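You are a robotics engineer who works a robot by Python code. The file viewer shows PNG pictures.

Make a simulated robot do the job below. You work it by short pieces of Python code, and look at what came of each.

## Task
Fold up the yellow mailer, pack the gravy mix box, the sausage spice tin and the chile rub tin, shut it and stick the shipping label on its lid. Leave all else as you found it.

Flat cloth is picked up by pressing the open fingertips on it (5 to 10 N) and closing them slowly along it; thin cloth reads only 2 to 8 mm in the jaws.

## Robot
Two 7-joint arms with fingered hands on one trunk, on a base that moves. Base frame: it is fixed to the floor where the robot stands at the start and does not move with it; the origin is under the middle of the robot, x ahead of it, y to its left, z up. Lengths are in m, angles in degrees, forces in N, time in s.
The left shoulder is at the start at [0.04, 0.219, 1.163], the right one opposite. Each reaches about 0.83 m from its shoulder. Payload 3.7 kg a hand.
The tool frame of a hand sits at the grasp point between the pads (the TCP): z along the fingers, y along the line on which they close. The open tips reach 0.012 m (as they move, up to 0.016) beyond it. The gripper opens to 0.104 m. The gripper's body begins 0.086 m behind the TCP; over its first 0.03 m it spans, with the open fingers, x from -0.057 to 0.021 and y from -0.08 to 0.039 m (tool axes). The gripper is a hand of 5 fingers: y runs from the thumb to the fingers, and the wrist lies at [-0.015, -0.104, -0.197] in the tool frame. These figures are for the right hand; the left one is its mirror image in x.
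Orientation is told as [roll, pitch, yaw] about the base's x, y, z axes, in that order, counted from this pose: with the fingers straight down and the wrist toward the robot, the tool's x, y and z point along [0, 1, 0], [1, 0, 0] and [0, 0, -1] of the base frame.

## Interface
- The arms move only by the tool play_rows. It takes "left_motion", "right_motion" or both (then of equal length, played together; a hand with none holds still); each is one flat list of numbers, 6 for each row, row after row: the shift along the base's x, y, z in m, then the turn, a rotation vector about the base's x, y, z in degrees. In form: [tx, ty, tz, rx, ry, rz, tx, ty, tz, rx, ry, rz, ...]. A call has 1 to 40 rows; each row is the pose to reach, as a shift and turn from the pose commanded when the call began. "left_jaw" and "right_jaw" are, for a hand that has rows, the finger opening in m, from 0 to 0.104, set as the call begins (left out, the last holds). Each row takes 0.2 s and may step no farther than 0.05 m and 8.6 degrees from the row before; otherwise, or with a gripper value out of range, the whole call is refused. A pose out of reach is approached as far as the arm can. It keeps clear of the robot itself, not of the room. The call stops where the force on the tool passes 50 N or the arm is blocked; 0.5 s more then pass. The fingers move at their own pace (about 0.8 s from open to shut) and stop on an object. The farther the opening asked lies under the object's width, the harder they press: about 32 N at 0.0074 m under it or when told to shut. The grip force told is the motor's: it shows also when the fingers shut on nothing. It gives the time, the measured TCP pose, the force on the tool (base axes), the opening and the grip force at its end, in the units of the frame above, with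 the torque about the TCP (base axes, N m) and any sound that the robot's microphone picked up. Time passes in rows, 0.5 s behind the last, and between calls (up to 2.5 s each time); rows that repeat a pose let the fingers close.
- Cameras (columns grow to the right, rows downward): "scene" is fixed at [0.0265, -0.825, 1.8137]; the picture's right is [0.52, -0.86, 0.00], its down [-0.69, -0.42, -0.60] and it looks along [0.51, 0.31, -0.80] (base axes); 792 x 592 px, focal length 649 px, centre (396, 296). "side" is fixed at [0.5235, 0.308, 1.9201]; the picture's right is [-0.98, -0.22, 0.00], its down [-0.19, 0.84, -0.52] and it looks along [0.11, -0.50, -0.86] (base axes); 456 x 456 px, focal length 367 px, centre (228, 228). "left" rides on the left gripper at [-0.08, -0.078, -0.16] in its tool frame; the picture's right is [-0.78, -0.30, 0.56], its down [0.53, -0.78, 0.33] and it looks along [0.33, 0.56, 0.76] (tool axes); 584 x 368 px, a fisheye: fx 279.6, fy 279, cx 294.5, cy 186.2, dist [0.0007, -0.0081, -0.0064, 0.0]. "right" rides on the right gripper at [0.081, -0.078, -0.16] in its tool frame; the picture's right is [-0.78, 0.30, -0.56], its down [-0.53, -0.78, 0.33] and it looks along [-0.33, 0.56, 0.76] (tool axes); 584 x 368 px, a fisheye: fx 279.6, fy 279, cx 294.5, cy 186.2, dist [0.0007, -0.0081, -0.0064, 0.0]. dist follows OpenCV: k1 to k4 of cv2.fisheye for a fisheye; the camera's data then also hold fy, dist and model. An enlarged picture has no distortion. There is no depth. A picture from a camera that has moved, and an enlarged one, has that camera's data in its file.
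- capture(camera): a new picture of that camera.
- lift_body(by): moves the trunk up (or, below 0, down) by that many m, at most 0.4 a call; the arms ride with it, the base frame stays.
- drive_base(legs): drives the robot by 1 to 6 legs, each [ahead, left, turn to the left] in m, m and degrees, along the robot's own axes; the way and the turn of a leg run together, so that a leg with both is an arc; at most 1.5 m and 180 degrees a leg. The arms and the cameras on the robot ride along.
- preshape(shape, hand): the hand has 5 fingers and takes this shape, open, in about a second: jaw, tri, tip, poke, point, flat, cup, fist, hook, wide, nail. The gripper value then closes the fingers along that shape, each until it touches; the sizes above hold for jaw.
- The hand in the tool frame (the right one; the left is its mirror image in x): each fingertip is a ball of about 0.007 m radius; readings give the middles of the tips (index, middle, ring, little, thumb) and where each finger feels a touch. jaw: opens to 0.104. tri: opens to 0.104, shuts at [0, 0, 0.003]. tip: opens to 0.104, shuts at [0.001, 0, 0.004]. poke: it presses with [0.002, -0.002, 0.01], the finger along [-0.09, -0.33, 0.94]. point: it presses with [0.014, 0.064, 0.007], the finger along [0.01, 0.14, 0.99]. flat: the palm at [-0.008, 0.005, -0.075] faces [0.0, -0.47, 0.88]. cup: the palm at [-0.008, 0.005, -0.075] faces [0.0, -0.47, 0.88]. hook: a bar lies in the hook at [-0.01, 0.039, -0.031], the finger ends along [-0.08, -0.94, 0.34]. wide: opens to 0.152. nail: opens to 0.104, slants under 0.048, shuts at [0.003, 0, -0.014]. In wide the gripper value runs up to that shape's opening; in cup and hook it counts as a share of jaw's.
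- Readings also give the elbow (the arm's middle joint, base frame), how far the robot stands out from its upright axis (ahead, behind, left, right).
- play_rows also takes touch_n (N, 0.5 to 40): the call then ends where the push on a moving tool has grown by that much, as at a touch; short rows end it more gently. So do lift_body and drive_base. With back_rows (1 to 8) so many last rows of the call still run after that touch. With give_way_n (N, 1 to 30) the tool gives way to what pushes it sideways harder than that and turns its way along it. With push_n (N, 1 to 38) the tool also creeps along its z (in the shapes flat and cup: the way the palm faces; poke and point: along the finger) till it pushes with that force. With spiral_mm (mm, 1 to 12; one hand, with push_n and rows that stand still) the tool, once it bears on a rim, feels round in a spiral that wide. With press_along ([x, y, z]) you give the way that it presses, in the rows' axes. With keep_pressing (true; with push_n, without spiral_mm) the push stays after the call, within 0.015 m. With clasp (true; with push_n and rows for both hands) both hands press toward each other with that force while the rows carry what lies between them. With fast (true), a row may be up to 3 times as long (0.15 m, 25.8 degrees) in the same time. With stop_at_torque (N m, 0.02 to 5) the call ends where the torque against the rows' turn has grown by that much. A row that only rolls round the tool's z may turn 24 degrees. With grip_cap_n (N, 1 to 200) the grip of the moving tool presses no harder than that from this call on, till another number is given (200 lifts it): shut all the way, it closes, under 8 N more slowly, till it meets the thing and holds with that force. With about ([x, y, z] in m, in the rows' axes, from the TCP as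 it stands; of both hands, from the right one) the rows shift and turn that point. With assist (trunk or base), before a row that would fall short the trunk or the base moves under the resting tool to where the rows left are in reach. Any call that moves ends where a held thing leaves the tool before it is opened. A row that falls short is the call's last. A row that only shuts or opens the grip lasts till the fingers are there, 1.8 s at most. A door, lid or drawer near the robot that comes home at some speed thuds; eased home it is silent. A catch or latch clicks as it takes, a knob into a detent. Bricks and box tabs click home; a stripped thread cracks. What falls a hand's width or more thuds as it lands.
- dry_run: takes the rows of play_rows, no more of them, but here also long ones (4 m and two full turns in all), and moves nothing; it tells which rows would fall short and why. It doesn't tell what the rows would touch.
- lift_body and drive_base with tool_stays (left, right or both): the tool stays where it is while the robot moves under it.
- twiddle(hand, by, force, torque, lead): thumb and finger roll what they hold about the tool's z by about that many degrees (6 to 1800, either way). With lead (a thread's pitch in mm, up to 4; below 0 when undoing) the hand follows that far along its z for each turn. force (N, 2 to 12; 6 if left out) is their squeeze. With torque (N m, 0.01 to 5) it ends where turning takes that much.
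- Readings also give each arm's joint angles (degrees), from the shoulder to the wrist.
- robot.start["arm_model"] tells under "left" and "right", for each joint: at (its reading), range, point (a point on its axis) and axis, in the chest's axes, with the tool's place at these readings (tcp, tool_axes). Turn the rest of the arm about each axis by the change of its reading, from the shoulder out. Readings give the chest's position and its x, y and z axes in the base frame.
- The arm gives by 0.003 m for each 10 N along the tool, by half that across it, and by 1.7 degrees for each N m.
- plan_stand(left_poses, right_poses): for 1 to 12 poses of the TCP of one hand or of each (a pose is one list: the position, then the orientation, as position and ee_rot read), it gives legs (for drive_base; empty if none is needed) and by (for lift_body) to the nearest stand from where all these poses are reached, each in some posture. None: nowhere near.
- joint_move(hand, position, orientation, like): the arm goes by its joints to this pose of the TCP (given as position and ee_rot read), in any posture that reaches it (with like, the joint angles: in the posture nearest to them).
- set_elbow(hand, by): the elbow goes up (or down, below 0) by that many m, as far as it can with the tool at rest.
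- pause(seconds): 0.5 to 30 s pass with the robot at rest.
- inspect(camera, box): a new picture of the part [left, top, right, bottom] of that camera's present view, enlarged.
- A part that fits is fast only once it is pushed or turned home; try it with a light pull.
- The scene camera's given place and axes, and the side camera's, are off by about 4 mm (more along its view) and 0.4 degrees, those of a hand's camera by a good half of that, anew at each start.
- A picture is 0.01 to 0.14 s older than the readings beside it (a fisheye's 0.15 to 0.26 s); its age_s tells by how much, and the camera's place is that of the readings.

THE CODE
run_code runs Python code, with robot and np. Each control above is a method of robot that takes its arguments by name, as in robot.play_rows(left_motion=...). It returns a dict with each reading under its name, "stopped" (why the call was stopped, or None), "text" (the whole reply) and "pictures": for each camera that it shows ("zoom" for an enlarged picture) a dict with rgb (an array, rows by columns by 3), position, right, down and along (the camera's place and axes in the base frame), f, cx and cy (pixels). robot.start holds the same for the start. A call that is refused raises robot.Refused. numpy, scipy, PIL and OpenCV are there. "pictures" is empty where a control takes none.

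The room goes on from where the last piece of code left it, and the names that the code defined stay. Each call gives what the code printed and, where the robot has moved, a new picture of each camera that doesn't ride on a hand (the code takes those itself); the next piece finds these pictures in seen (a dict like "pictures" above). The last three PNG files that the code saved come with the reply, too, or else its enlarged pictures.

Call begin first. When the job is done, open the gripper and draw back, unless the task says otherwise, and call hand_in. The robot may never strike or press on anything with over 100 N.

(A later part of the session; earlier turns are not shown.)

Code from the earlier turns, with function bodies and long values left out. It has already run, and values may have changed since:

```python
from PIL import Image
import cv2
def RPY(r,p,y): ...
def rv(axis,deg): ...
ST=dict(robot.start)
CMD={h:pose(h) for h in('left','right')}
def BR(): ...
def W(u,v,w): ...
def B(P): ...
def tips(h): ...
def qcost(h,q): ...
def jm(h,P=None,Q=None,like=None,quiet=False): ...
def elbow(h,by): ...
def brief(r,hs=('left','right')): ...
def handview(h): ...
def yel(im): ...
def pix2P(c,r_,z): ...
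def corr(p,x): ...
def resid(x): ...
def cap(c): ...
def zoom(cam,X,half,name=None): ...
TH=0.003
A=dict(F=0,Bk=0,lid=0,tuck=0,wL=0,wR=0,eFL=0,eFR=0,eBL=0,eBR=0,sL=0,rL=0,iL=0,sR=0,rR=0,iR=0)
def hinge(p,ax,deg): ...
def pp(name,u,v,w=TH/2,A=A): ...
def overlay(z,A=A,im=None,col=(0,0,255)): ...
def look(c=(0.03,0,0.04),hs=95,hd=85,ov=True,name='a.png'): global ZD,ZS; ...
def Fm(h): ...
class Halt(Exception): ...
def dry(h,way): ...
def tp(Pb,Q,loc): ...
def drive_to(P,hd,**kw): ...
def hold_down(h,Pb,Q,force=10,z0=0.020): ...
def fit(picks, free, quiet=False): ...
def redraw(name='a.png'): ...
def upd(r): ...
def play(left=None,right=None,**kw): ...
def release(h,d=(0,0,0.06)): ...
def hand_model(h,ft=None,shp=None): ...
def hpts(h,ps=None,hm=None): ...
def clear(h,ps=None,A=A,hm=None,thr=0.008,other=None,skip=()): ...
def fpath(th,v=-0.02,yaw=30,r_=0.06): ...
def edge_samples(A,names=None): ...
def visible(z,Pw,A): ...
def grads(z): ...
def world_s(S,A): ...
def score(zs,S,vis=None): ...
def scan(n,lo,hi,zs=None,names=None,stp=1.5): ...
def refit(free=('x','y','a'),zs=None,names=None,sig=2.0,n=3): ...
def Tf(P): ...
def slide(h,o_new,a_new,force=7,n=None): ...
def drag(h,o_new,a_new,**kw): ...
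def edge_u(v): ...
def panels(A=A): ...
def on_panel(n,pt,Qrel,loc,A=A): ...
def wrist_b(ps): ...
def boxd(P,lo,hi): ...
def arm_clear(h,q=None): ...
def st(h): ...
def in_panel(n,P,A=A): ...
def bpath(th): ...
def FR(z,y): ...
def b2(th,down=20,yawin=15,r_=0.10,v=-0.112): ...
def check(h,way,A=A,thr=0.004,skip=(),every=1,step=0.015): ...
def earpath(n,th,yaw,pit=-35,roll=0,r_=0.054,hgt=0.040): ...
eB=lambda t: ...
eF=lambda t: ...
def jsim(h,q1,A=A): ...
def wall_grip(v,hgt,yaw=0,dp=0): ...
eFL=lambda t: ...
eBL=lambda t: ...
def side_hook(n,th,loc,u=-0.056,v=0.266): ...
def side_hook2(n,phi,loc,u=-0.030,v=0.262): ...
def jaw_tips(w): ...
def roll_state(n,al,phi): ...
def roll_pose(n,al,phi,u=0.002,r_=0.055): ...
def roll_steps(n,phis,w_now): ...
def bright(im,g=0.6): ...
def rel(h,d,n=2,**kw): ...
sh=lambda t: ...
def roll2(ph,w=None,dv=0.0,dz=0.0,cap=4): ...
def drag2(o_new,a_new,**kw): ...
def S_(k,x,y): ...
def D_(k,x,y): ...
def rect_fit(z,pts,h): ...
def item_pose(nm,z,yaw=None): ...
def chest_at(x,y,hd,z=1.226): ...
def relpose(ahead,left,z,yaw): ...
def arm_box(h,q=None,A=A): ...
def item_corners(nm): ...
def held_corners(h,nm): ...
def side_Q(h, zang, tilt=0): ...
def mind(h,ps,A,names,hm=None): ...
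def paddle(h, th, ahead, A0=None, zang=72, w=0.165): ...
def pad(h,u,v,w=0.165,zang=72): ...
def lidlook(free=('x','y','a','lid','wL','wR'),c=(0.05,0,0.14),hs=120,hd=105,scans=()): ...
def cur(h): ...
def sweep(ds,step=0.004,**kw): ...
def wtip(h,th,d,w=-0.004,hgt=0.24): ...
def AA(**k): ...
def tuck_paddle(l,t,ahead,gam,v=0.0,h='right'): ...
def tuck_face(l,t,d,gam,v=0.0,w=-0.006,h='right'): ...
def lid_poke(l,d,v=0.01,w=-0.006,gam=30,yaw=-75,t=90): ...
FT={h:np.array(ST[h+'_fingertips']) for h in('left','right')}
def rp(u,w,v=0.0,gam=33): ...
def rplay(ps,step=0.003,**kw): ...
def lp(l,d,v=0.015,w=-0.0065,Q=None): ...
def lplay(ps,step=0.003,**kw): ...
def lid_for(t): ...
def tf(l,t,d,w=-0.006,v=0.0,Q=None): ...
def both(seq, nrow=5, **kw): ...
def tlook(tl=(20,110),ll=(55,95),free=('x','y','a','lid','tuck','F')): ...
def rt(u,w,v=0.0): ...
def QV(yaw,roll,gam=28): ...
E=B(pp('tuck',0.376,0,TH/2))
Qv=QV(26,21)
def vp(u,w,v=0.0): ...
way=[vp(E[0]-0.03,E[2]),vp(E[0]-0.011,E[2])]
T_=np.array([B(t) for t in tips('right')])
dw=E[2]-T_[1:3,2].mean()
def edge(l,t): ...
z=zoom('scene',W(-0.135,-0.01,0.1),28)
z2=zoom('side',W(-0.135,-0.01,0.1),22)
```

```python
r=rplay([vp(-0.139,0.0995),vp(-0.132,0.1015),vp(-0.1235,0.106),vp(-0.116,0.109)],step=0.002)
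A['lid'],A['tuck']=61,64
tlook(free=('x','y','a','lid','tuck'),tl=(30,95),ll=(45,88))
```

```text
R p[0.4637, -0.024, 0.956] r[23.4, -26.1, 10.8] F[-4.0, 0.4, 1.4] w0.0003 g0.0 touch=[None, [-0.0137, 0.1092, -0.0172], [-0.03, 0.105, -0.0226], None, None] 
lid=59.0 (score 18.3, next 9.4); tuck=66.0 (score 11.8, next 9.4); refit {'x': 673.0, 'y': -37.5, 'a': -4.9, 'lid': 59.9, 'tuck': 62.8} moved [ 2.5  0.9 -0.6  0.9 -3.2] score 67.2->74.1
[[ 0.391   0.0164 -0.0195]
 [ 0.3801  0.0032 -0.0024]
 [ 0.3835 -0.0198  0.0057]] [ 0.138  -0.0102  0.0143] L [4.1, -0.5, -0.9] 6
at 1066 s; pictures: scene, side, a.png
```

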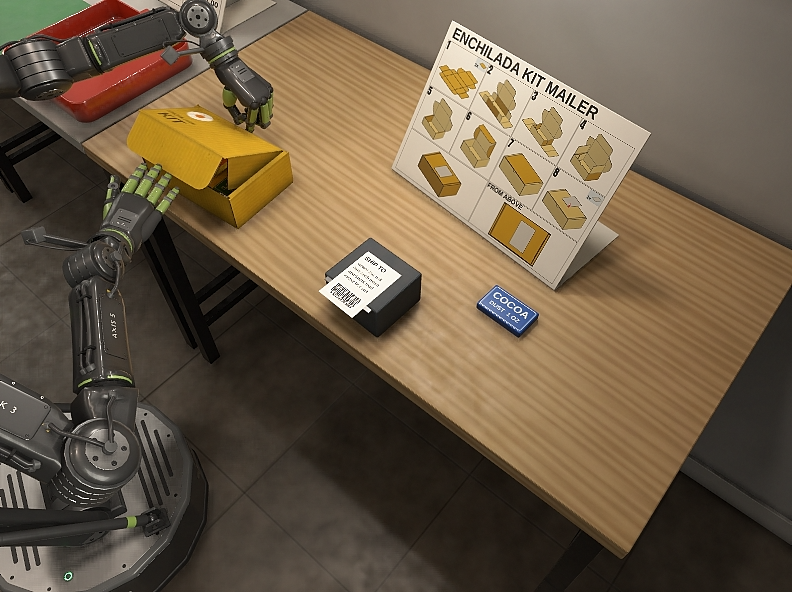

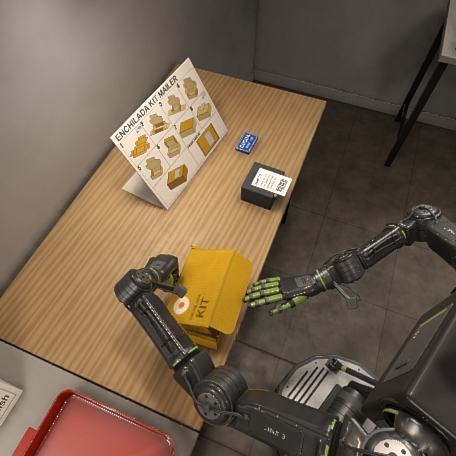

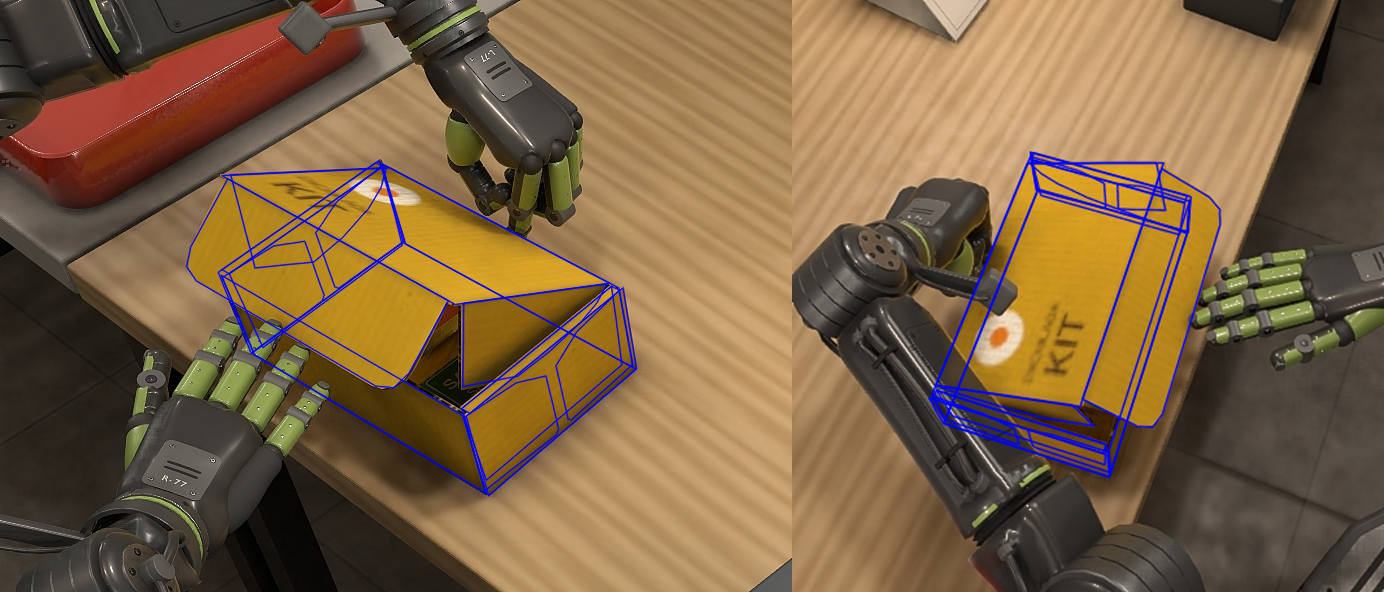

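```python
E0=edge(A['lid'],A['tuck']); c0=B(CMD['right'][0]+Qv@((FT['right'][1]+FT['right'][2])/2)); print(E0,c0)
Qv=CMD['right'][1]
def vq(l,t):
    d=edge(l,t)-E0; return (CMD0[0]+BR()@d,CMD0[1])
CMD0=CMD['right']
r=rplay([vq(56,75),vq(53,87),vq(51,97)],step=0.003)
A['lid'],A['tuck']=51,97
tlook(free=('x','y','a','lid','tuck'),tl=(70,115),ll=(40,70))
Image.open('a.png').save('b.png')
r=rplay([vq(54,88),vq(58,75),vq(61,62),(vq(61,62)[0]+BR()@[-0.025,0,0],Qv)],step=0.005)
look((-0.02,0,0.09),hs=115,hd=100)
scan('lid',40,92,names=['lid','wR'],stp=1); scan('tuck',40,100); refit(('x','y','a','lid','tuck')); refit(('F','Bk','lid','tuck')); redraw()
```

```text
[-0.1137 -0.      0.1144] [-0.1184 -0.0095  0.109 ]
R p[0.4984, -0.0267, 0.9544] r[23.3, -26.1, 10.7] F[-3.1, -0.1, 0.9] w0.0003 g0.1 touch=[None, [-0.0142, 0.1124, -0.0177], [-0.03, 0.1052, -0.0236], None, None] 
lid=52.0 (score 21.5, next 12.2); tuck=98.5 (score 13.4, next 9.9); refit {'x': 672.9, 'y': -38.9, 'a': -5.1, 'lid': 52.3, 'tuck': 99.6} moved [-0.1 -1.3 -0.7  0.3  1.1] score 87.3->90.4
[[ 0.3751  0.0175 -0.0291]
 [ 0.3756  0.0048 -0.0075]
 [ 0.3812 -0.0179 -0.0053]] [ 0.1363 -0.0101  0.0125] L [4.3, -0.3, -0.5] 6
R p[0.4382, -0.0223, 0.9522] r[23.5, -25.8, 10.4] F[-0.2, 1.2, -0.7] w0.0003 g0.0 
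lid=66.0 (score 18.0, next 11.0); tuck=59.5 (score 12.7, next 11.0); refit {'x': 671.0, 'y': -37.5, 'a': -4.2, 'lid': 65.4, 'tuck': 62.7} moved [-1.8  1.4  2.9 -0.6  3.2] score 69.5->76.6
refit {'F': 89.5, 'Bk': 90.5, 'lid': 65.2, 'tuck': 62.9} moved [ 0.1  0.1 -0.1  0.2] score 77.9->77.9
at 1072 s; pictures: scene, side, b.png, a.png
```

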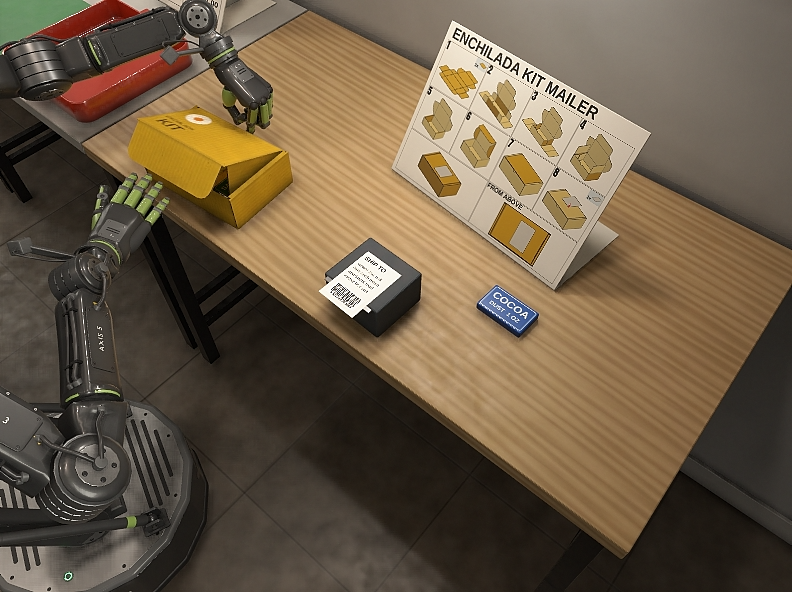

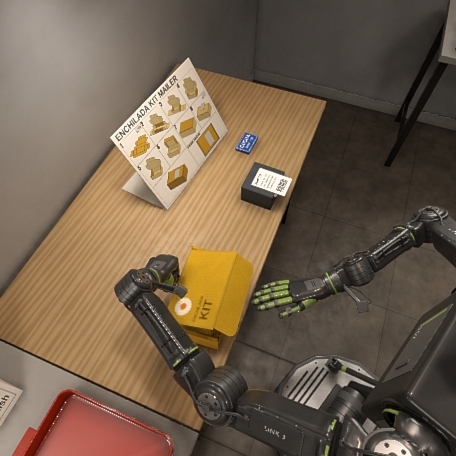

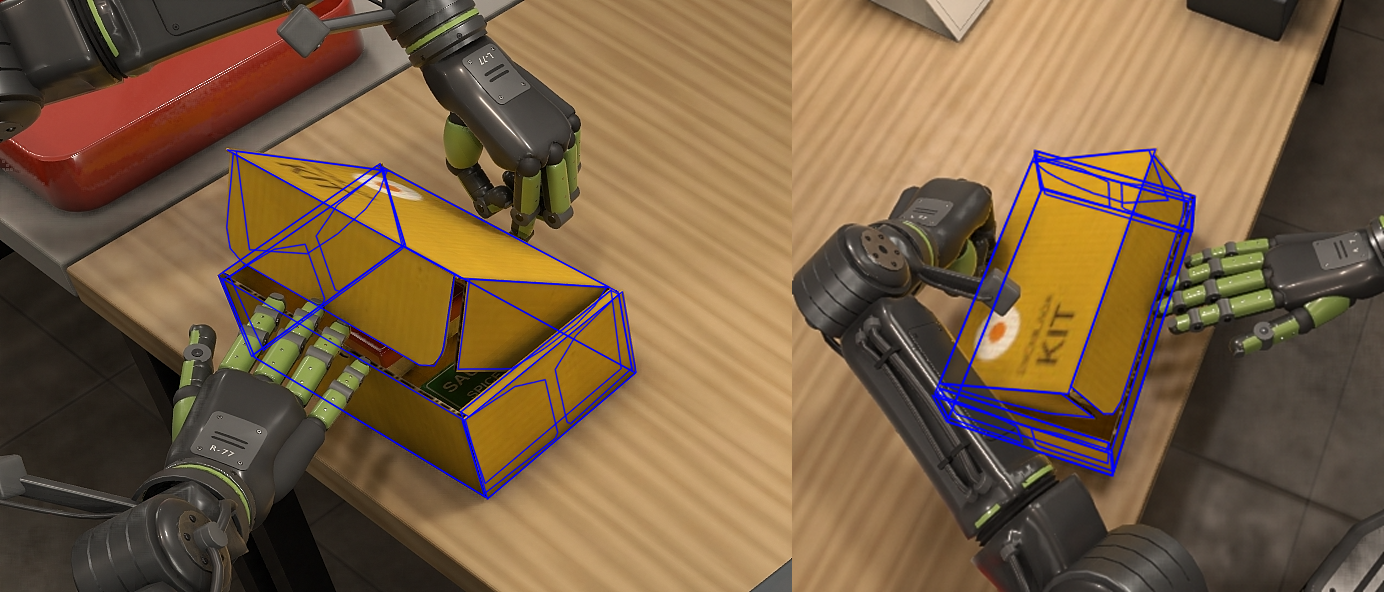

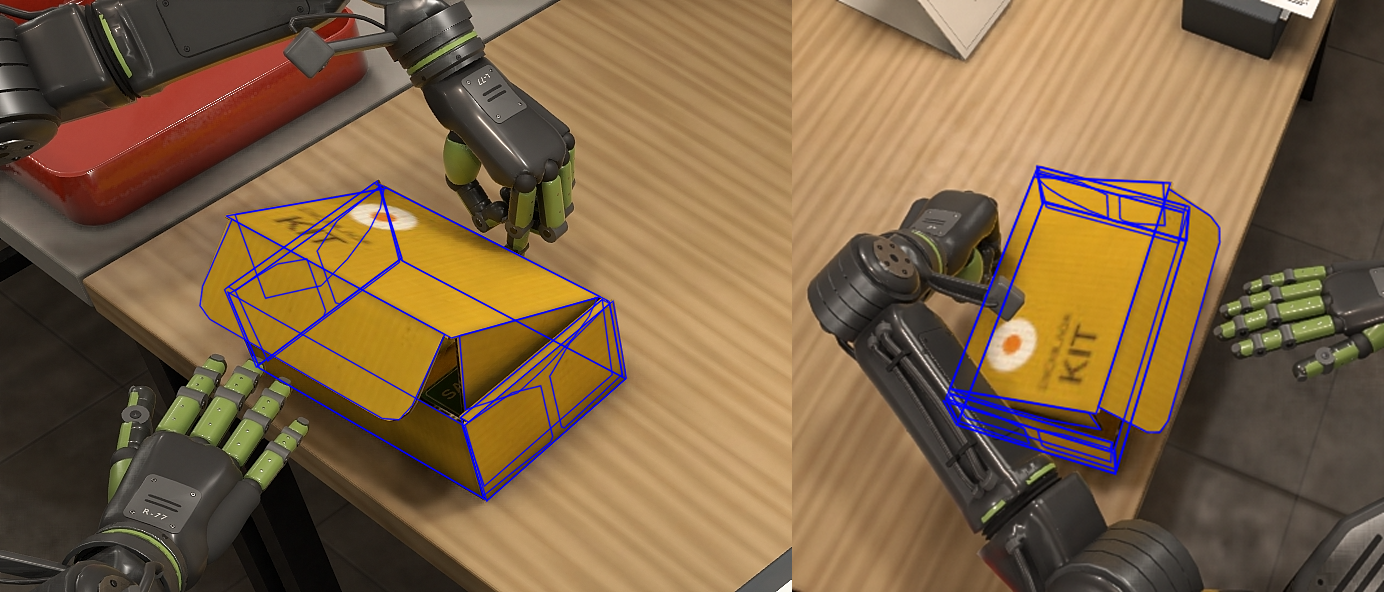

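```python
Qr=QV(24,0,30)
FT['right']=np.array(ST['right_fingertips']); print(FT['right'][1:3])
FT['right'][1]=[-0.0111,0.106,-0.020]
way=[tf(65,63,0.052,w=-0.025),tf(65,63,0.052,w=-0.008)]
r=play(right=way,step=0.008)
way=[tf(63,70,0.051,w=-0.005),tf(60,80,0.048,w=-0.004),tf(57,90,0.045,w=-0.0035),tf(56,101,0.044,w=-0.003)]
print([B(P+Q@FT['right'][1]).round(4) for P,Q in way])
r=rplay(way,step=0.003)
A['lid'],A['tuck']=57,99
tlook(free=('x','y','a','lid','tuck'),tl=(70,115),ll=(45,80))
print('edge',B(pp('tuck',0.376,0,0)),'wall inner top',B(pp('F',-0.154,0,TH)))
```

```text
[[-0.0098  0.1069 -0.0202]
 [-0.0331  0.0992 -0.0247]]
R p[0.4847, -0.0459, 0.9451] r[-0.1, -29.8, 19.9] F[-0.8, 0.2, -0.7] w0.0003 g0.1 
[array([-0.1003,  0.    ,  0.1151]), array([-0.0898,  0.    ,  0.119 ]), array([-0.0794,  0.    ,  0.1241]), array([-0.0705,  0.    ,  0.1226])]
R p[0.5178, -0.0492, 0.9549] r[-0.4, -30.8, 20.3] F[-7.1, 0.1, 1.6] w0.0003 g0.1 touch=[None, [-0.0106, 0.1063, -0.0141], [-0.0344, 0.0991, -0.0187], None, None] 
lid=71.0 (score 19.8, next 10.0); tuck=70.0 (score 9.9, next 9.4); refit {'x': 673.6, 'y': -36.9, 'a': -4.2, 'lid': 72.2, 'tuck': 62.9} moved [ 2.6  0.6 -0.2  1.2 -7.1] score 67.7->74.9
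[[ 0.3224  0.0161 -0.0205]
 [ 0.3103  0.0028 -0.0064]
 [ 0.3095 -0.0244 -0.0061]] [ 0.1429 -0.0131  0.0175] L [5.7, 0.3, 0.2] 6
edge [-0.1182 -0.      0.0737] wall inner top [-0.0766 -0.      0.078 ]
at 1078 s; pictures: scene, side, a.png
```

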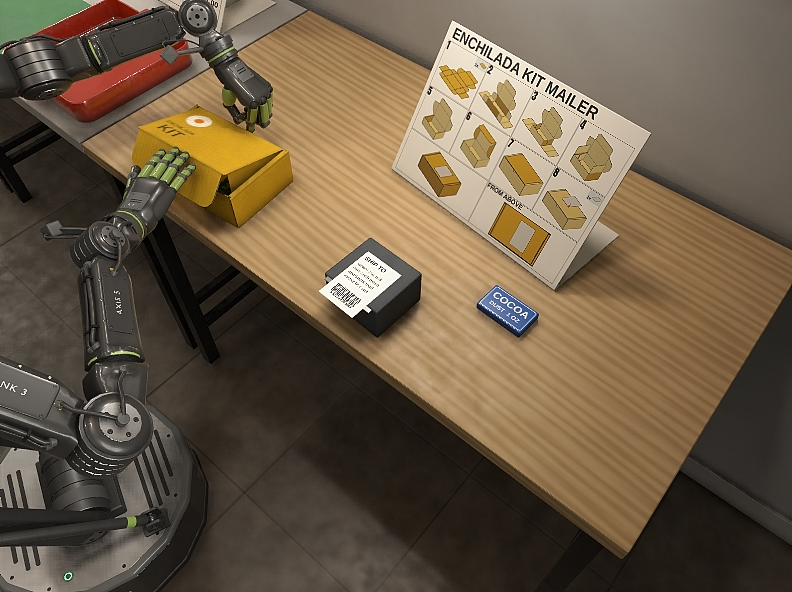

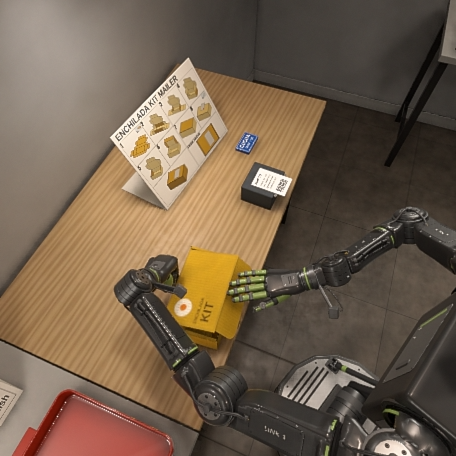

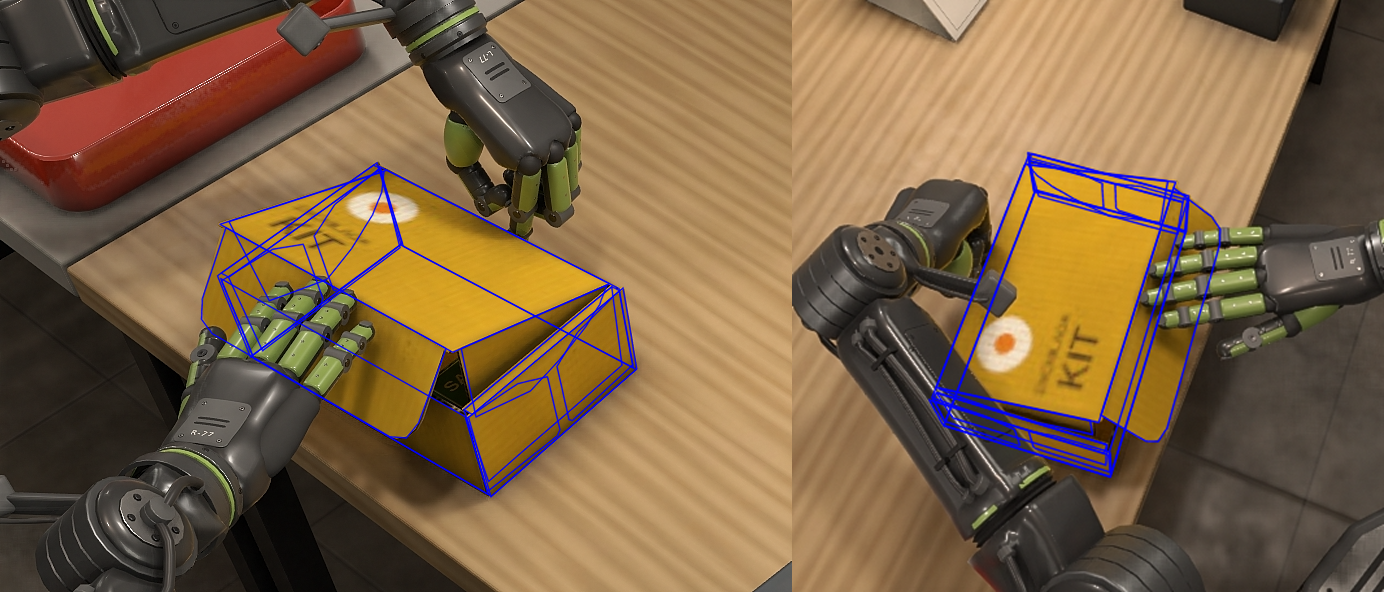

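```python
c=cur('right')
Qr=QV(24,0,30)
r=rplay([rt(c[0]-0.02,c[2]+0.012),rt(-0.125,0.13)],step=0.006)
look((-0.02,0,0.09),hs=115,hd=100)
scan('lid',50,85,names=['lid','wR'],stp=1); scan('tuck',40,100); refit(('x','y','a','lid','tuck'))
l0,t0=A['lid'],A['tuck']
r=play(right=[tf(l0,t0,0.056,w=-0.016),tf(l0,t0,0.056,w=-0.008)],step=0.005)
way=[tf(72,t0,0.055,w=-0.007),tf(77,t0+2,0.054,w=-0.006),tf(77.5,71,0.053,w=-0.005),tf(76.5,78,0.052,w=-0.0045)]
print([B(P+Q@FT['right'][1]).round(4) for P,Q in way])
r=rplay(way,step=0.002)
A['lid'],A['tuck']=76,76
tlook(free=('x','y','a','lid','tuck'),tl=(55,100),ll=(60,88))
```

```text
R p[0.4669, -0.0469, 0.961] r[-0.1, -29.9, 19.9] F[1.0, 0.7, 0.2] w0.0003 g0.1 
lid=74.0 (score 17.9, next 9.9); tuck=59.5 (score 11.5, next 9.8); refit {'x': 671.2, 'y': -37.3, 'a': -4.7, 'lid': 73.0, 'tuck': 63.1} moved [-2.4 -0.4 -1.6 -1.   3.6] score 66.4->73.2
R p[0.476, -0.047, 0.9157] r[-0.1, -29.9, 19.9] F[0.9, -0.6, 0.5] w0.0003 g0.0 
[array([-0.1122, -0.    ,  0.0901]), array([-0.1098,  0.    ,  0.0723]), array([-0.1043,  0.    ,  0.0673]), array([-0.0982, -0.    ,  0.0674])]
R p[0.4915, -0.0455, 0.8987] r[-0.1, -30.5, 19.8] F[-2.2, -0.2, -0.4] w0.0003 g0.1 touch=[None, [-0.0129, 0.1105, -0.0142], [-0.0366, 0.1032, -0.0215], None, None] 
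lid=77.0 (score 21.2, next 11.8); tuck=77.5 (score 13.0, next 8.8); refit {'x': 672.2, 'y': -37.6, 'a': -4.6, 'lid': 77.3, 'tuck': 76.3} moved [ 1.  -0.3  0.3  0.3 -1.2] score 77.9->78.8
[[ 0.3629  0.0173 -0.0247]
 [ 0.3548  0.0013 -0.0069]
 [ 0.3552 -0.0216 -0.0068]] [ 0.1439 -0.0157  0.0183] L [1.6, -0.3, -0.7] 6
at 1087 s; pictures: scene, side, a.png
```

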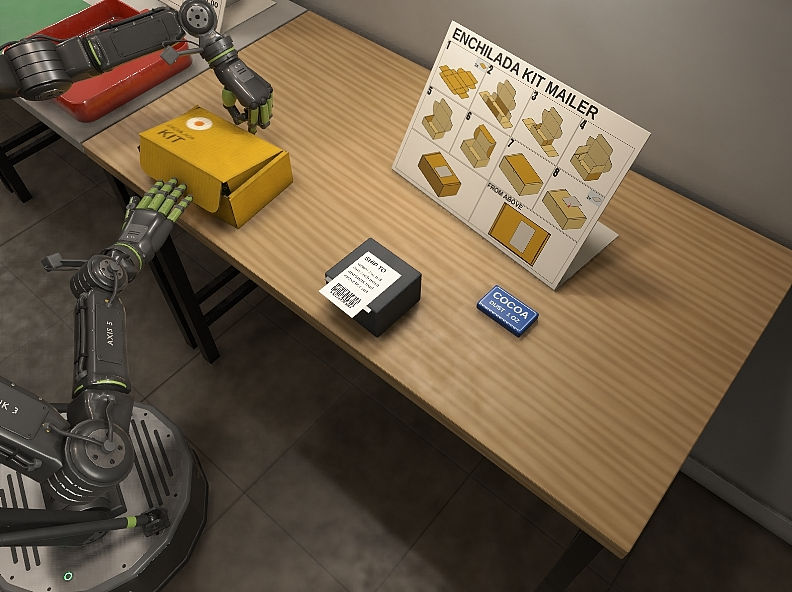

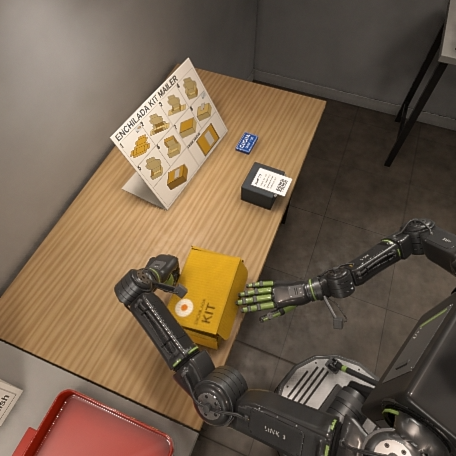

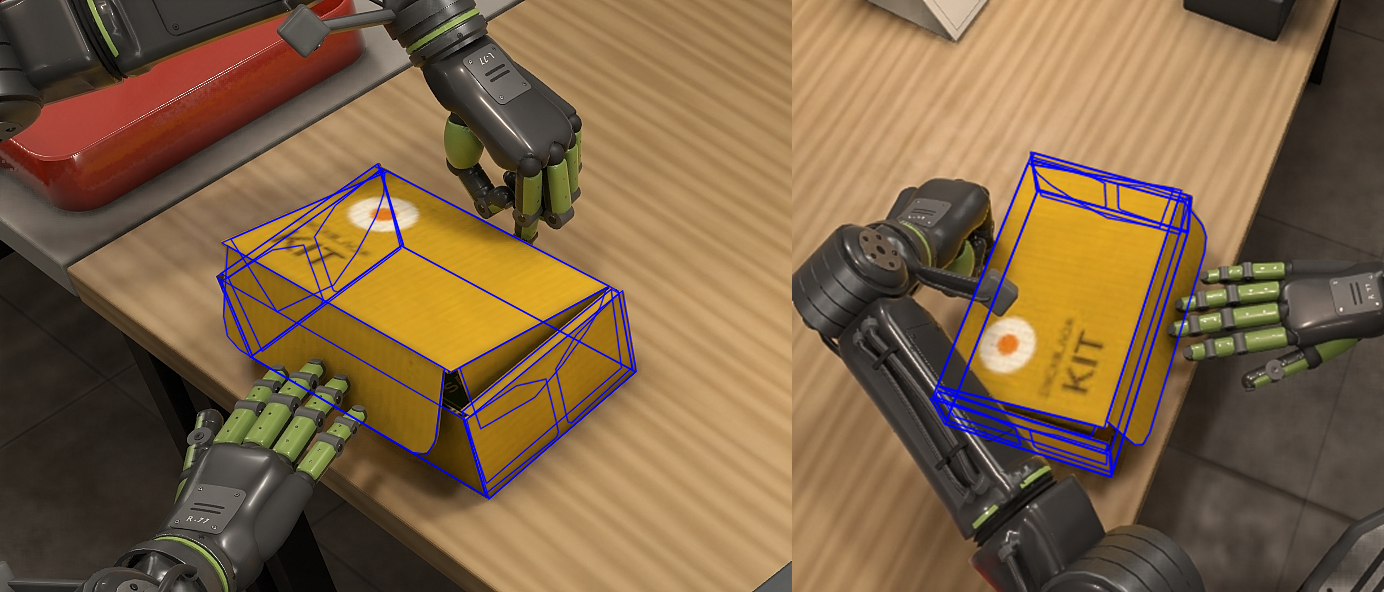

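```python
print(in_panel('tuck',CMD['right'][0]+CMD['right'][1]@FT['right'][1]))
way=[tf(75,82,0.050,w=-0.004),tf(70,88,0.0495,w=-0.0038),tf(63,94,0.049,w=-0.0035),tf(57,99,0.048,w=-0.0035)]
r=rplay(way,step=0.002)
A['lid'],A['tuck']=58,98
tlook(free=('x','y','a','lid','tuck'),tl=(70,115),ll=(48,82))
print('edge',B(pp('tuck',0.376,0,0)),'wall inner top',B(pp('F',-0.154,0,TH)))
```

```text
[ 0.356   0.0004 -0.0051]
R p[0.5178, -0.0477, 0.9491] r[-0.3, -30.9, 20.1] F[-4.3, 1.4, 1.5] w0.0003 g0.0 touch=[None, [-0.0138, 0.1093, -0.0145], [-0.0375, 0.1042, -0.0222], None, None] 
lid=58.0 (score 19.8, next 10.1); tuck=98.5 (score 10.4, next 8.8); refit {'x': 673.0, 'y': -35.4, 'a': -4.2, 'lid': 58.9, 'tuck': 99.2} moved [0.8 2.2 1.3 0.9 0.7] score 76.3->84.2
[[ 0.3526  0.0159 -0.0242]
 [ 0.3467  0.0008 -0.0056]
 [ 0.3462 -0.023  -0.0059]] [ 0.1385 -0.0159  0.0137] L [3.7, -0.6, -0.2] 6
edge [-0.0807 -0.      0.09  ] wall inner top [-0.0766  0.      0.078 ]
at 1094 s; pictures: scene, side, a.png
```

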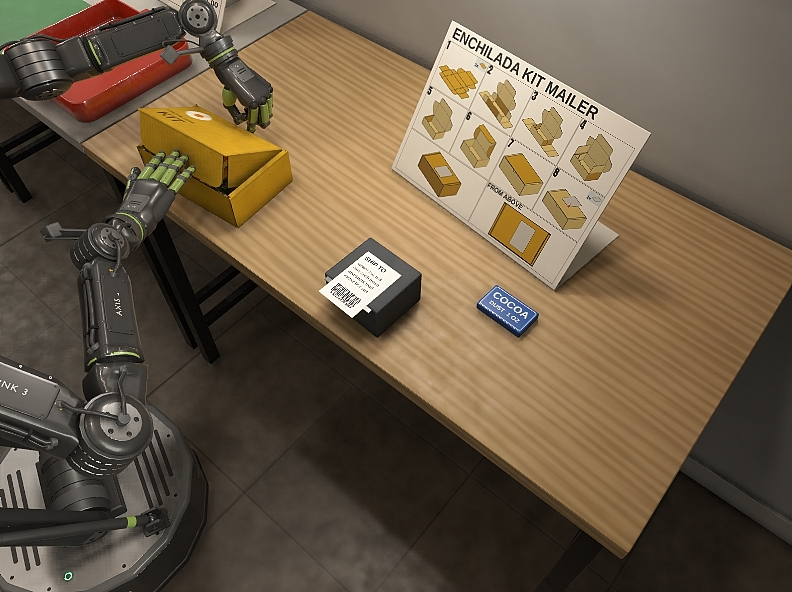

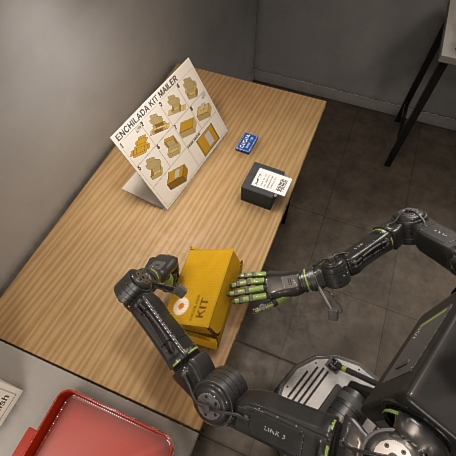

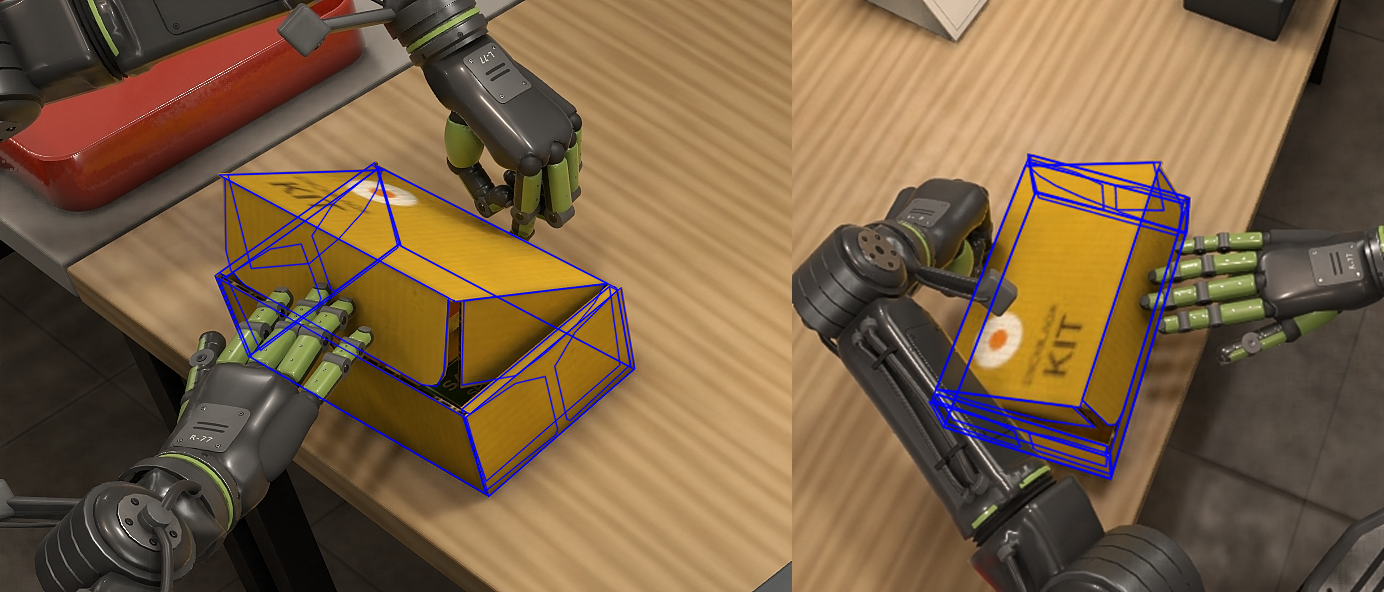

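```python
CMD0=CMD['right']; P0=tf(A['lid'],A['tuck'],0.041,w=-0.006)[0]
def tq(l,t,ex=0.0): return (CMD0[0]+tf(l,t,0.041,w=-0.006+ex)[0]-P0,CMD0[1])
for s_ in [(57.5,104),(57.5,108.5),(62,108.5),(66,106.5),(70,103)]: print(s_,B(pp('tuck',0.376,0,0,A=AA(lid=s_[0],tuck=s_[1]))).round(4))
r=rplay([tq(57.5,104),tq(57.5,108.5,0.0005),tq(62,108.5,0.0005),tq(66,106.5,0.0005),tq(70,103,0.0005)],step=0.002)
A['lid'],A['tuck']=69,103
tlook(free=('x','y','a','lid','tuck'),tl=(85,115),ll=(55,80))
print('edge',B(pp('tuck',0.376,0,0)),'wall inner top',B(pp('F',-0.154,0,TH)))
z=zoom('scene',W(-0.07,-0.08,0.08),36); Image.fromarray(z['rgb']).save('b.png')
```

```text
(57.5, 104) [-0.0749 -0.      0.0916]
(57.5, 108.5) [-0.0696  0.      0.09  ]
(62, 108.5) [-0.0701  0.      0.0785]
(66, 106.5) [-0.0722  0.      0.0686]
(70, 103) [-0.0755  0.      0.0586]
R p[0.5139, -0.047, 0.9177] r[-0.1, -30.6, 19.9] F[-4.0, -0.6, 0.4] w0.0003 g0.1 touch=[None, [-0.0154, 0.1148, -0.0198], None, None, None] 
lid=70.0 (score 16.9, next 13.5); tuck=112.0 (score 11.7, next 9.0); refit {'x': 671.5, 'y': -30.7, 'a': -3.0, 'lid': 68.9, 'tuck': 112.6} moved [-1.5  4.7  3.5 -1.1  0.6] score 69.5->89.2
[[ 0.3468  0.0136 -0.031 ]
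 [ 0.3463 -0.0024 -0.0122]
 [ 0.3492 -0.0263 -0.0128]] [ 0.143  -0.0138  0.0155] L [3.6, -0.3, -0.6] 6
edge [-0.0641 -0.      0.0608] wall inner top [-0.0766  0.      0.078 ]
at 1099 s; pictures: scene, side, a.png, b.png
```

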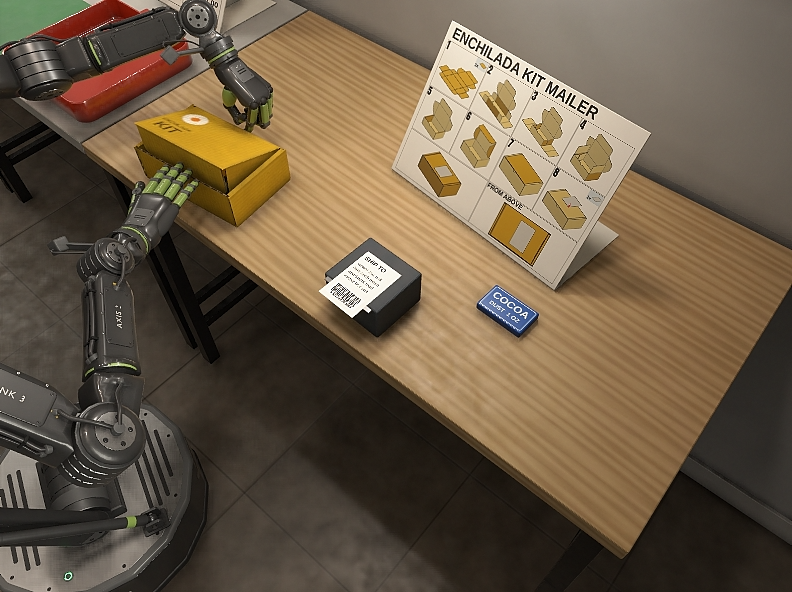

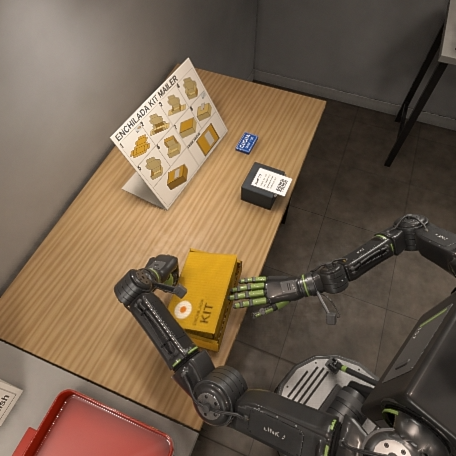

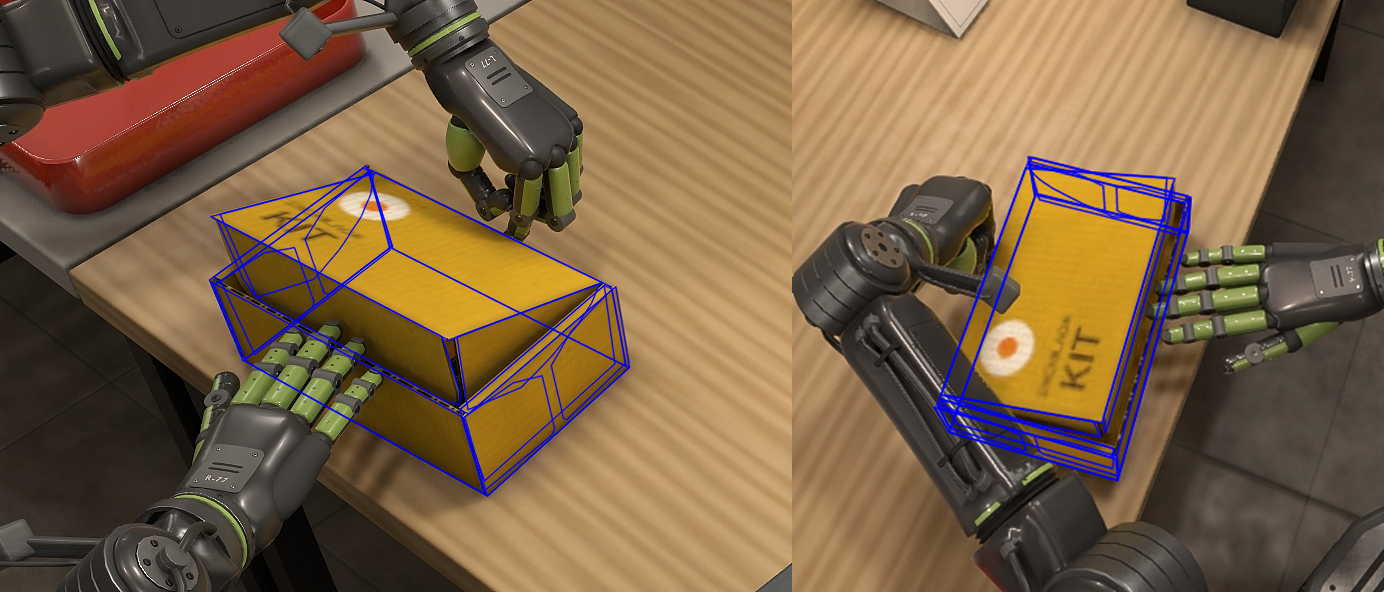

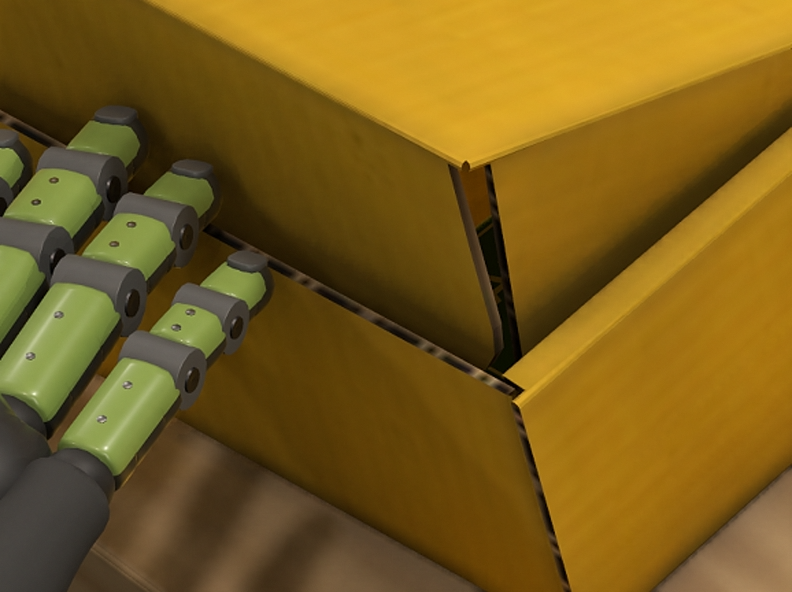

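```python
c=cur('right')
r=rplay([rt(c[0]-0.012,c[2]+0.001,c[1]),rt(c[0]-0.03,c[2]+0.008,c[1])],step=0.004)
A['tuck']=100
look((-0.02,0,0.08),hs=110,hd=95)
scan('lid',55,85,names=['lid','wR'],stp=1); refit(('x','y','a','lid','tuck','F')); redraw()
z=zoom('scene',W(-0.07,-0.08,0.08),36); Image.fromarray(z['rgb']).save('b.png')
```

```text
R p[0.486, -0.0458, 0.9269] r[0.2, -30.3, 19.5] F[-0.1, -1.0, -0.4] w0.0003 g0.1 
lid=68.0 (score 19.9, next 13.2); refit {'x': 670.0, 'y': -31.1, 'a': -3.3, 'lid': 67.9, 'tuck': 106.9, 'F': 89.3} moved [-1.6 -0.3 -0.8 -0.1  6.9 -0.3] score 86.1->92.5
at 1101 s; pictures: scene, side, a.png, b.png
```

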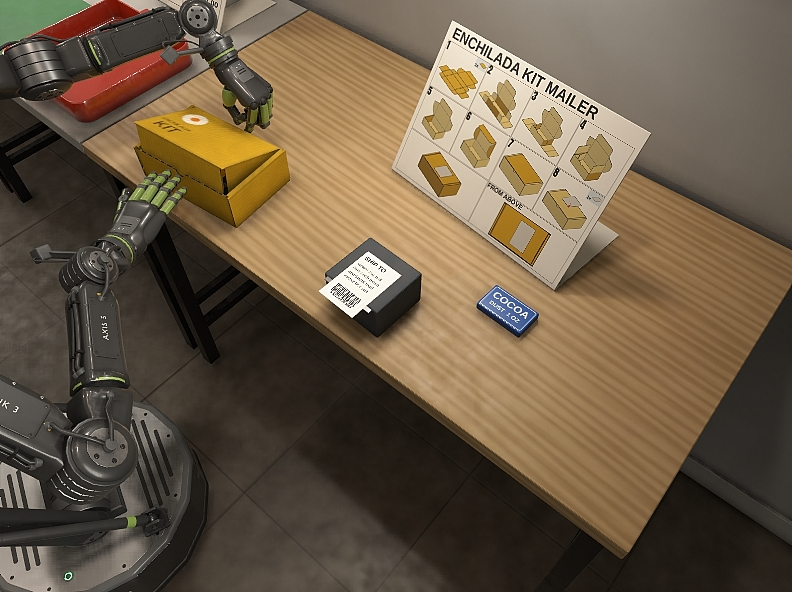

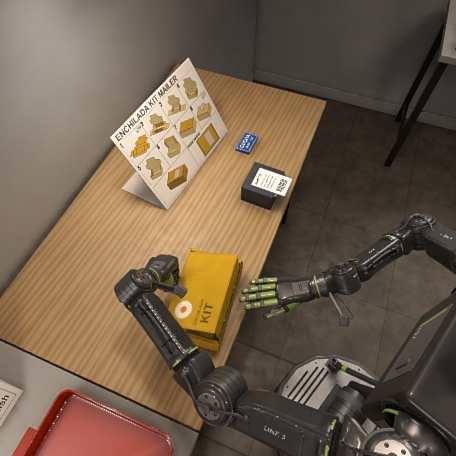

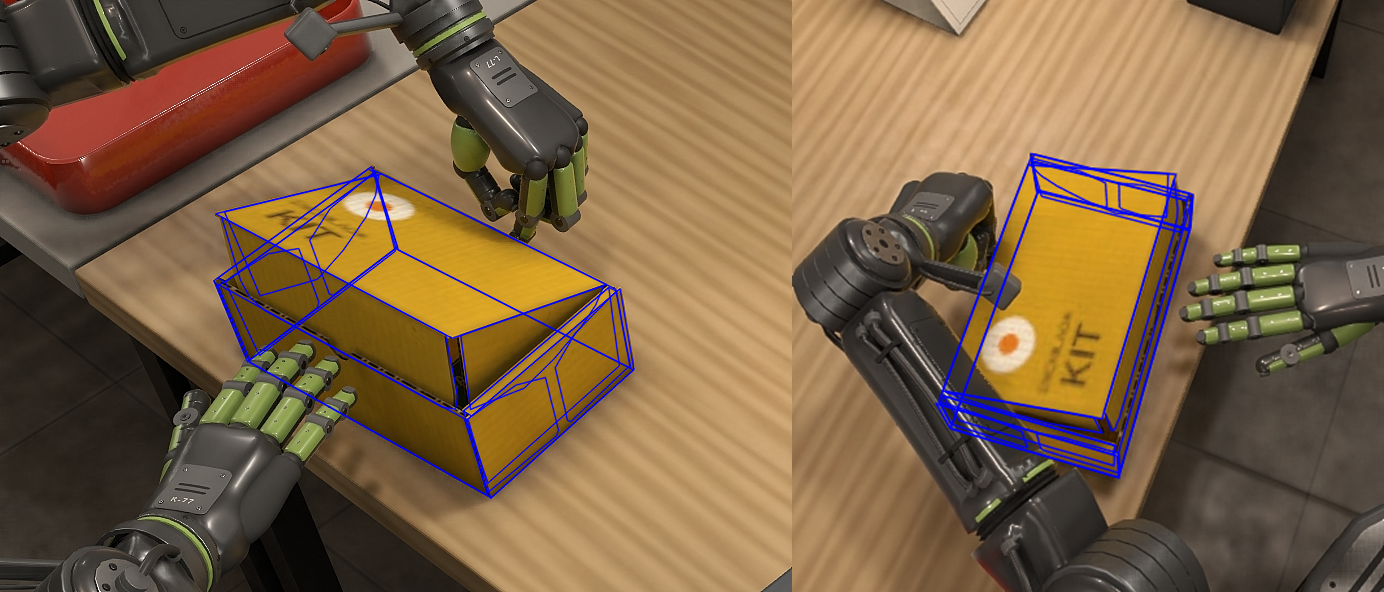

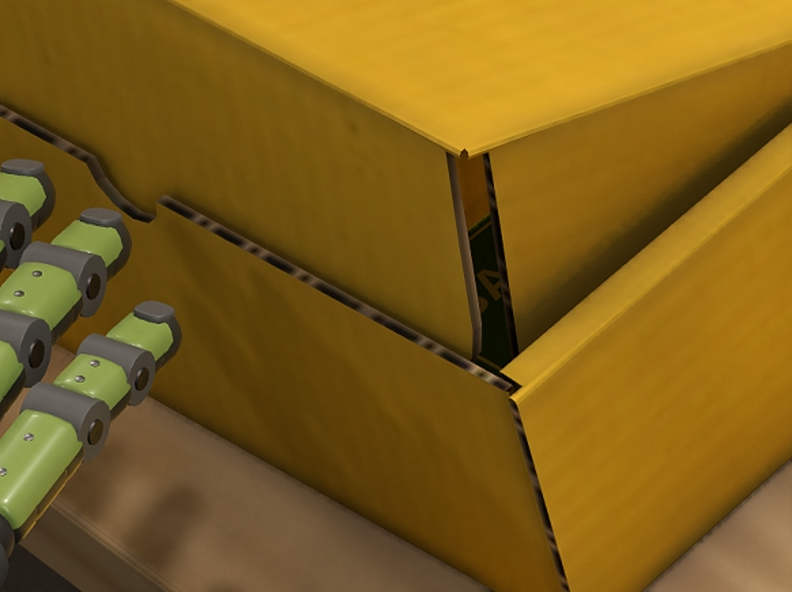

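```python
Qr=QV(22,0,14)
def lf(l,d,w=-0.007,v=0.005): return (pp('lid',0.154+d,v,w,A=AA(lid=l))-Qr@FT['right'][1],Qr)
way=[rt(-0.105,0.165),lf(68,0.132,w=-0.025),lf(68,0.132,w=-0.009)]
check('right',way,thr=0.006)
r=play(right=way,step=0.012)
r=rplay([lf(74,0.132),lf(80,0.132),lf(86,0.132),lf(89,0.132)],step=0.003,touch_n=12)
print(r.get('heard'),r['text'][-300:])
A['lid'],A['tuck']=87,92
look((-0.02,0,0.07),hs=110,hd=95)
scan('lid',70,95,names=['lid'],stp=0.5); refit(('x','y','a','lid','F')); redraw()
z=zoom('scene',W(-0.07,-0.08,0.07),36); Image.fromarray(z['rgb']).save('b.png')
```

```text
row 13 / 14 idx3-lid -2, mid3-lid 2, ring3-lid 2, idx3-tuck -1, ring2-tuck 4, ring3-tuck 5 
  obst {} q end [ 61.  24. -72. 116.  37. -64.  39.]
R p[0.5323, -0.0434, 0.9939] r[0.1, -14.1, 18.5] F[0.4, -0.3, 0.7] w0.0003 g0.0 
R p[0.5192, -0.0458, 0.9426] r[0.1, -14.3, 18.5] F[0.1, 0.4, 1.8] w0.0003 g0.1 touch=[[0.0121, 0.0932, -0.0168], [-0.0098, 0.104, -0.0143], None, None, None] 
None  about the tool's z of: [80.0, -210.0]
trunk travel left (down, up): [-0.464, 0.008]
robot x, y, heading: [0.1231, 0.1097, -30.0]
stands out: [0.711, 0.294, 0.39, 0.407]
chest position: [0.1216, 0.1079, 1.226]
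chest axes: [[0.8663, -0.4995, -0.0032], [0.4995, 0.8663, -0.0005], [0.003, -0.0012, 1.0]]
lid=88.5 (score 14.5, next 10.2); refit {'x': 670.3, 'y': -31.0, 'a': -3.2, 'lid': 88.7, 'F': 90.8} moved [0.3 0.1 0.3 0.2 1.6] score 91.6->91.9
at 1110 s; pictures: scene, side, a.png, b.png
```

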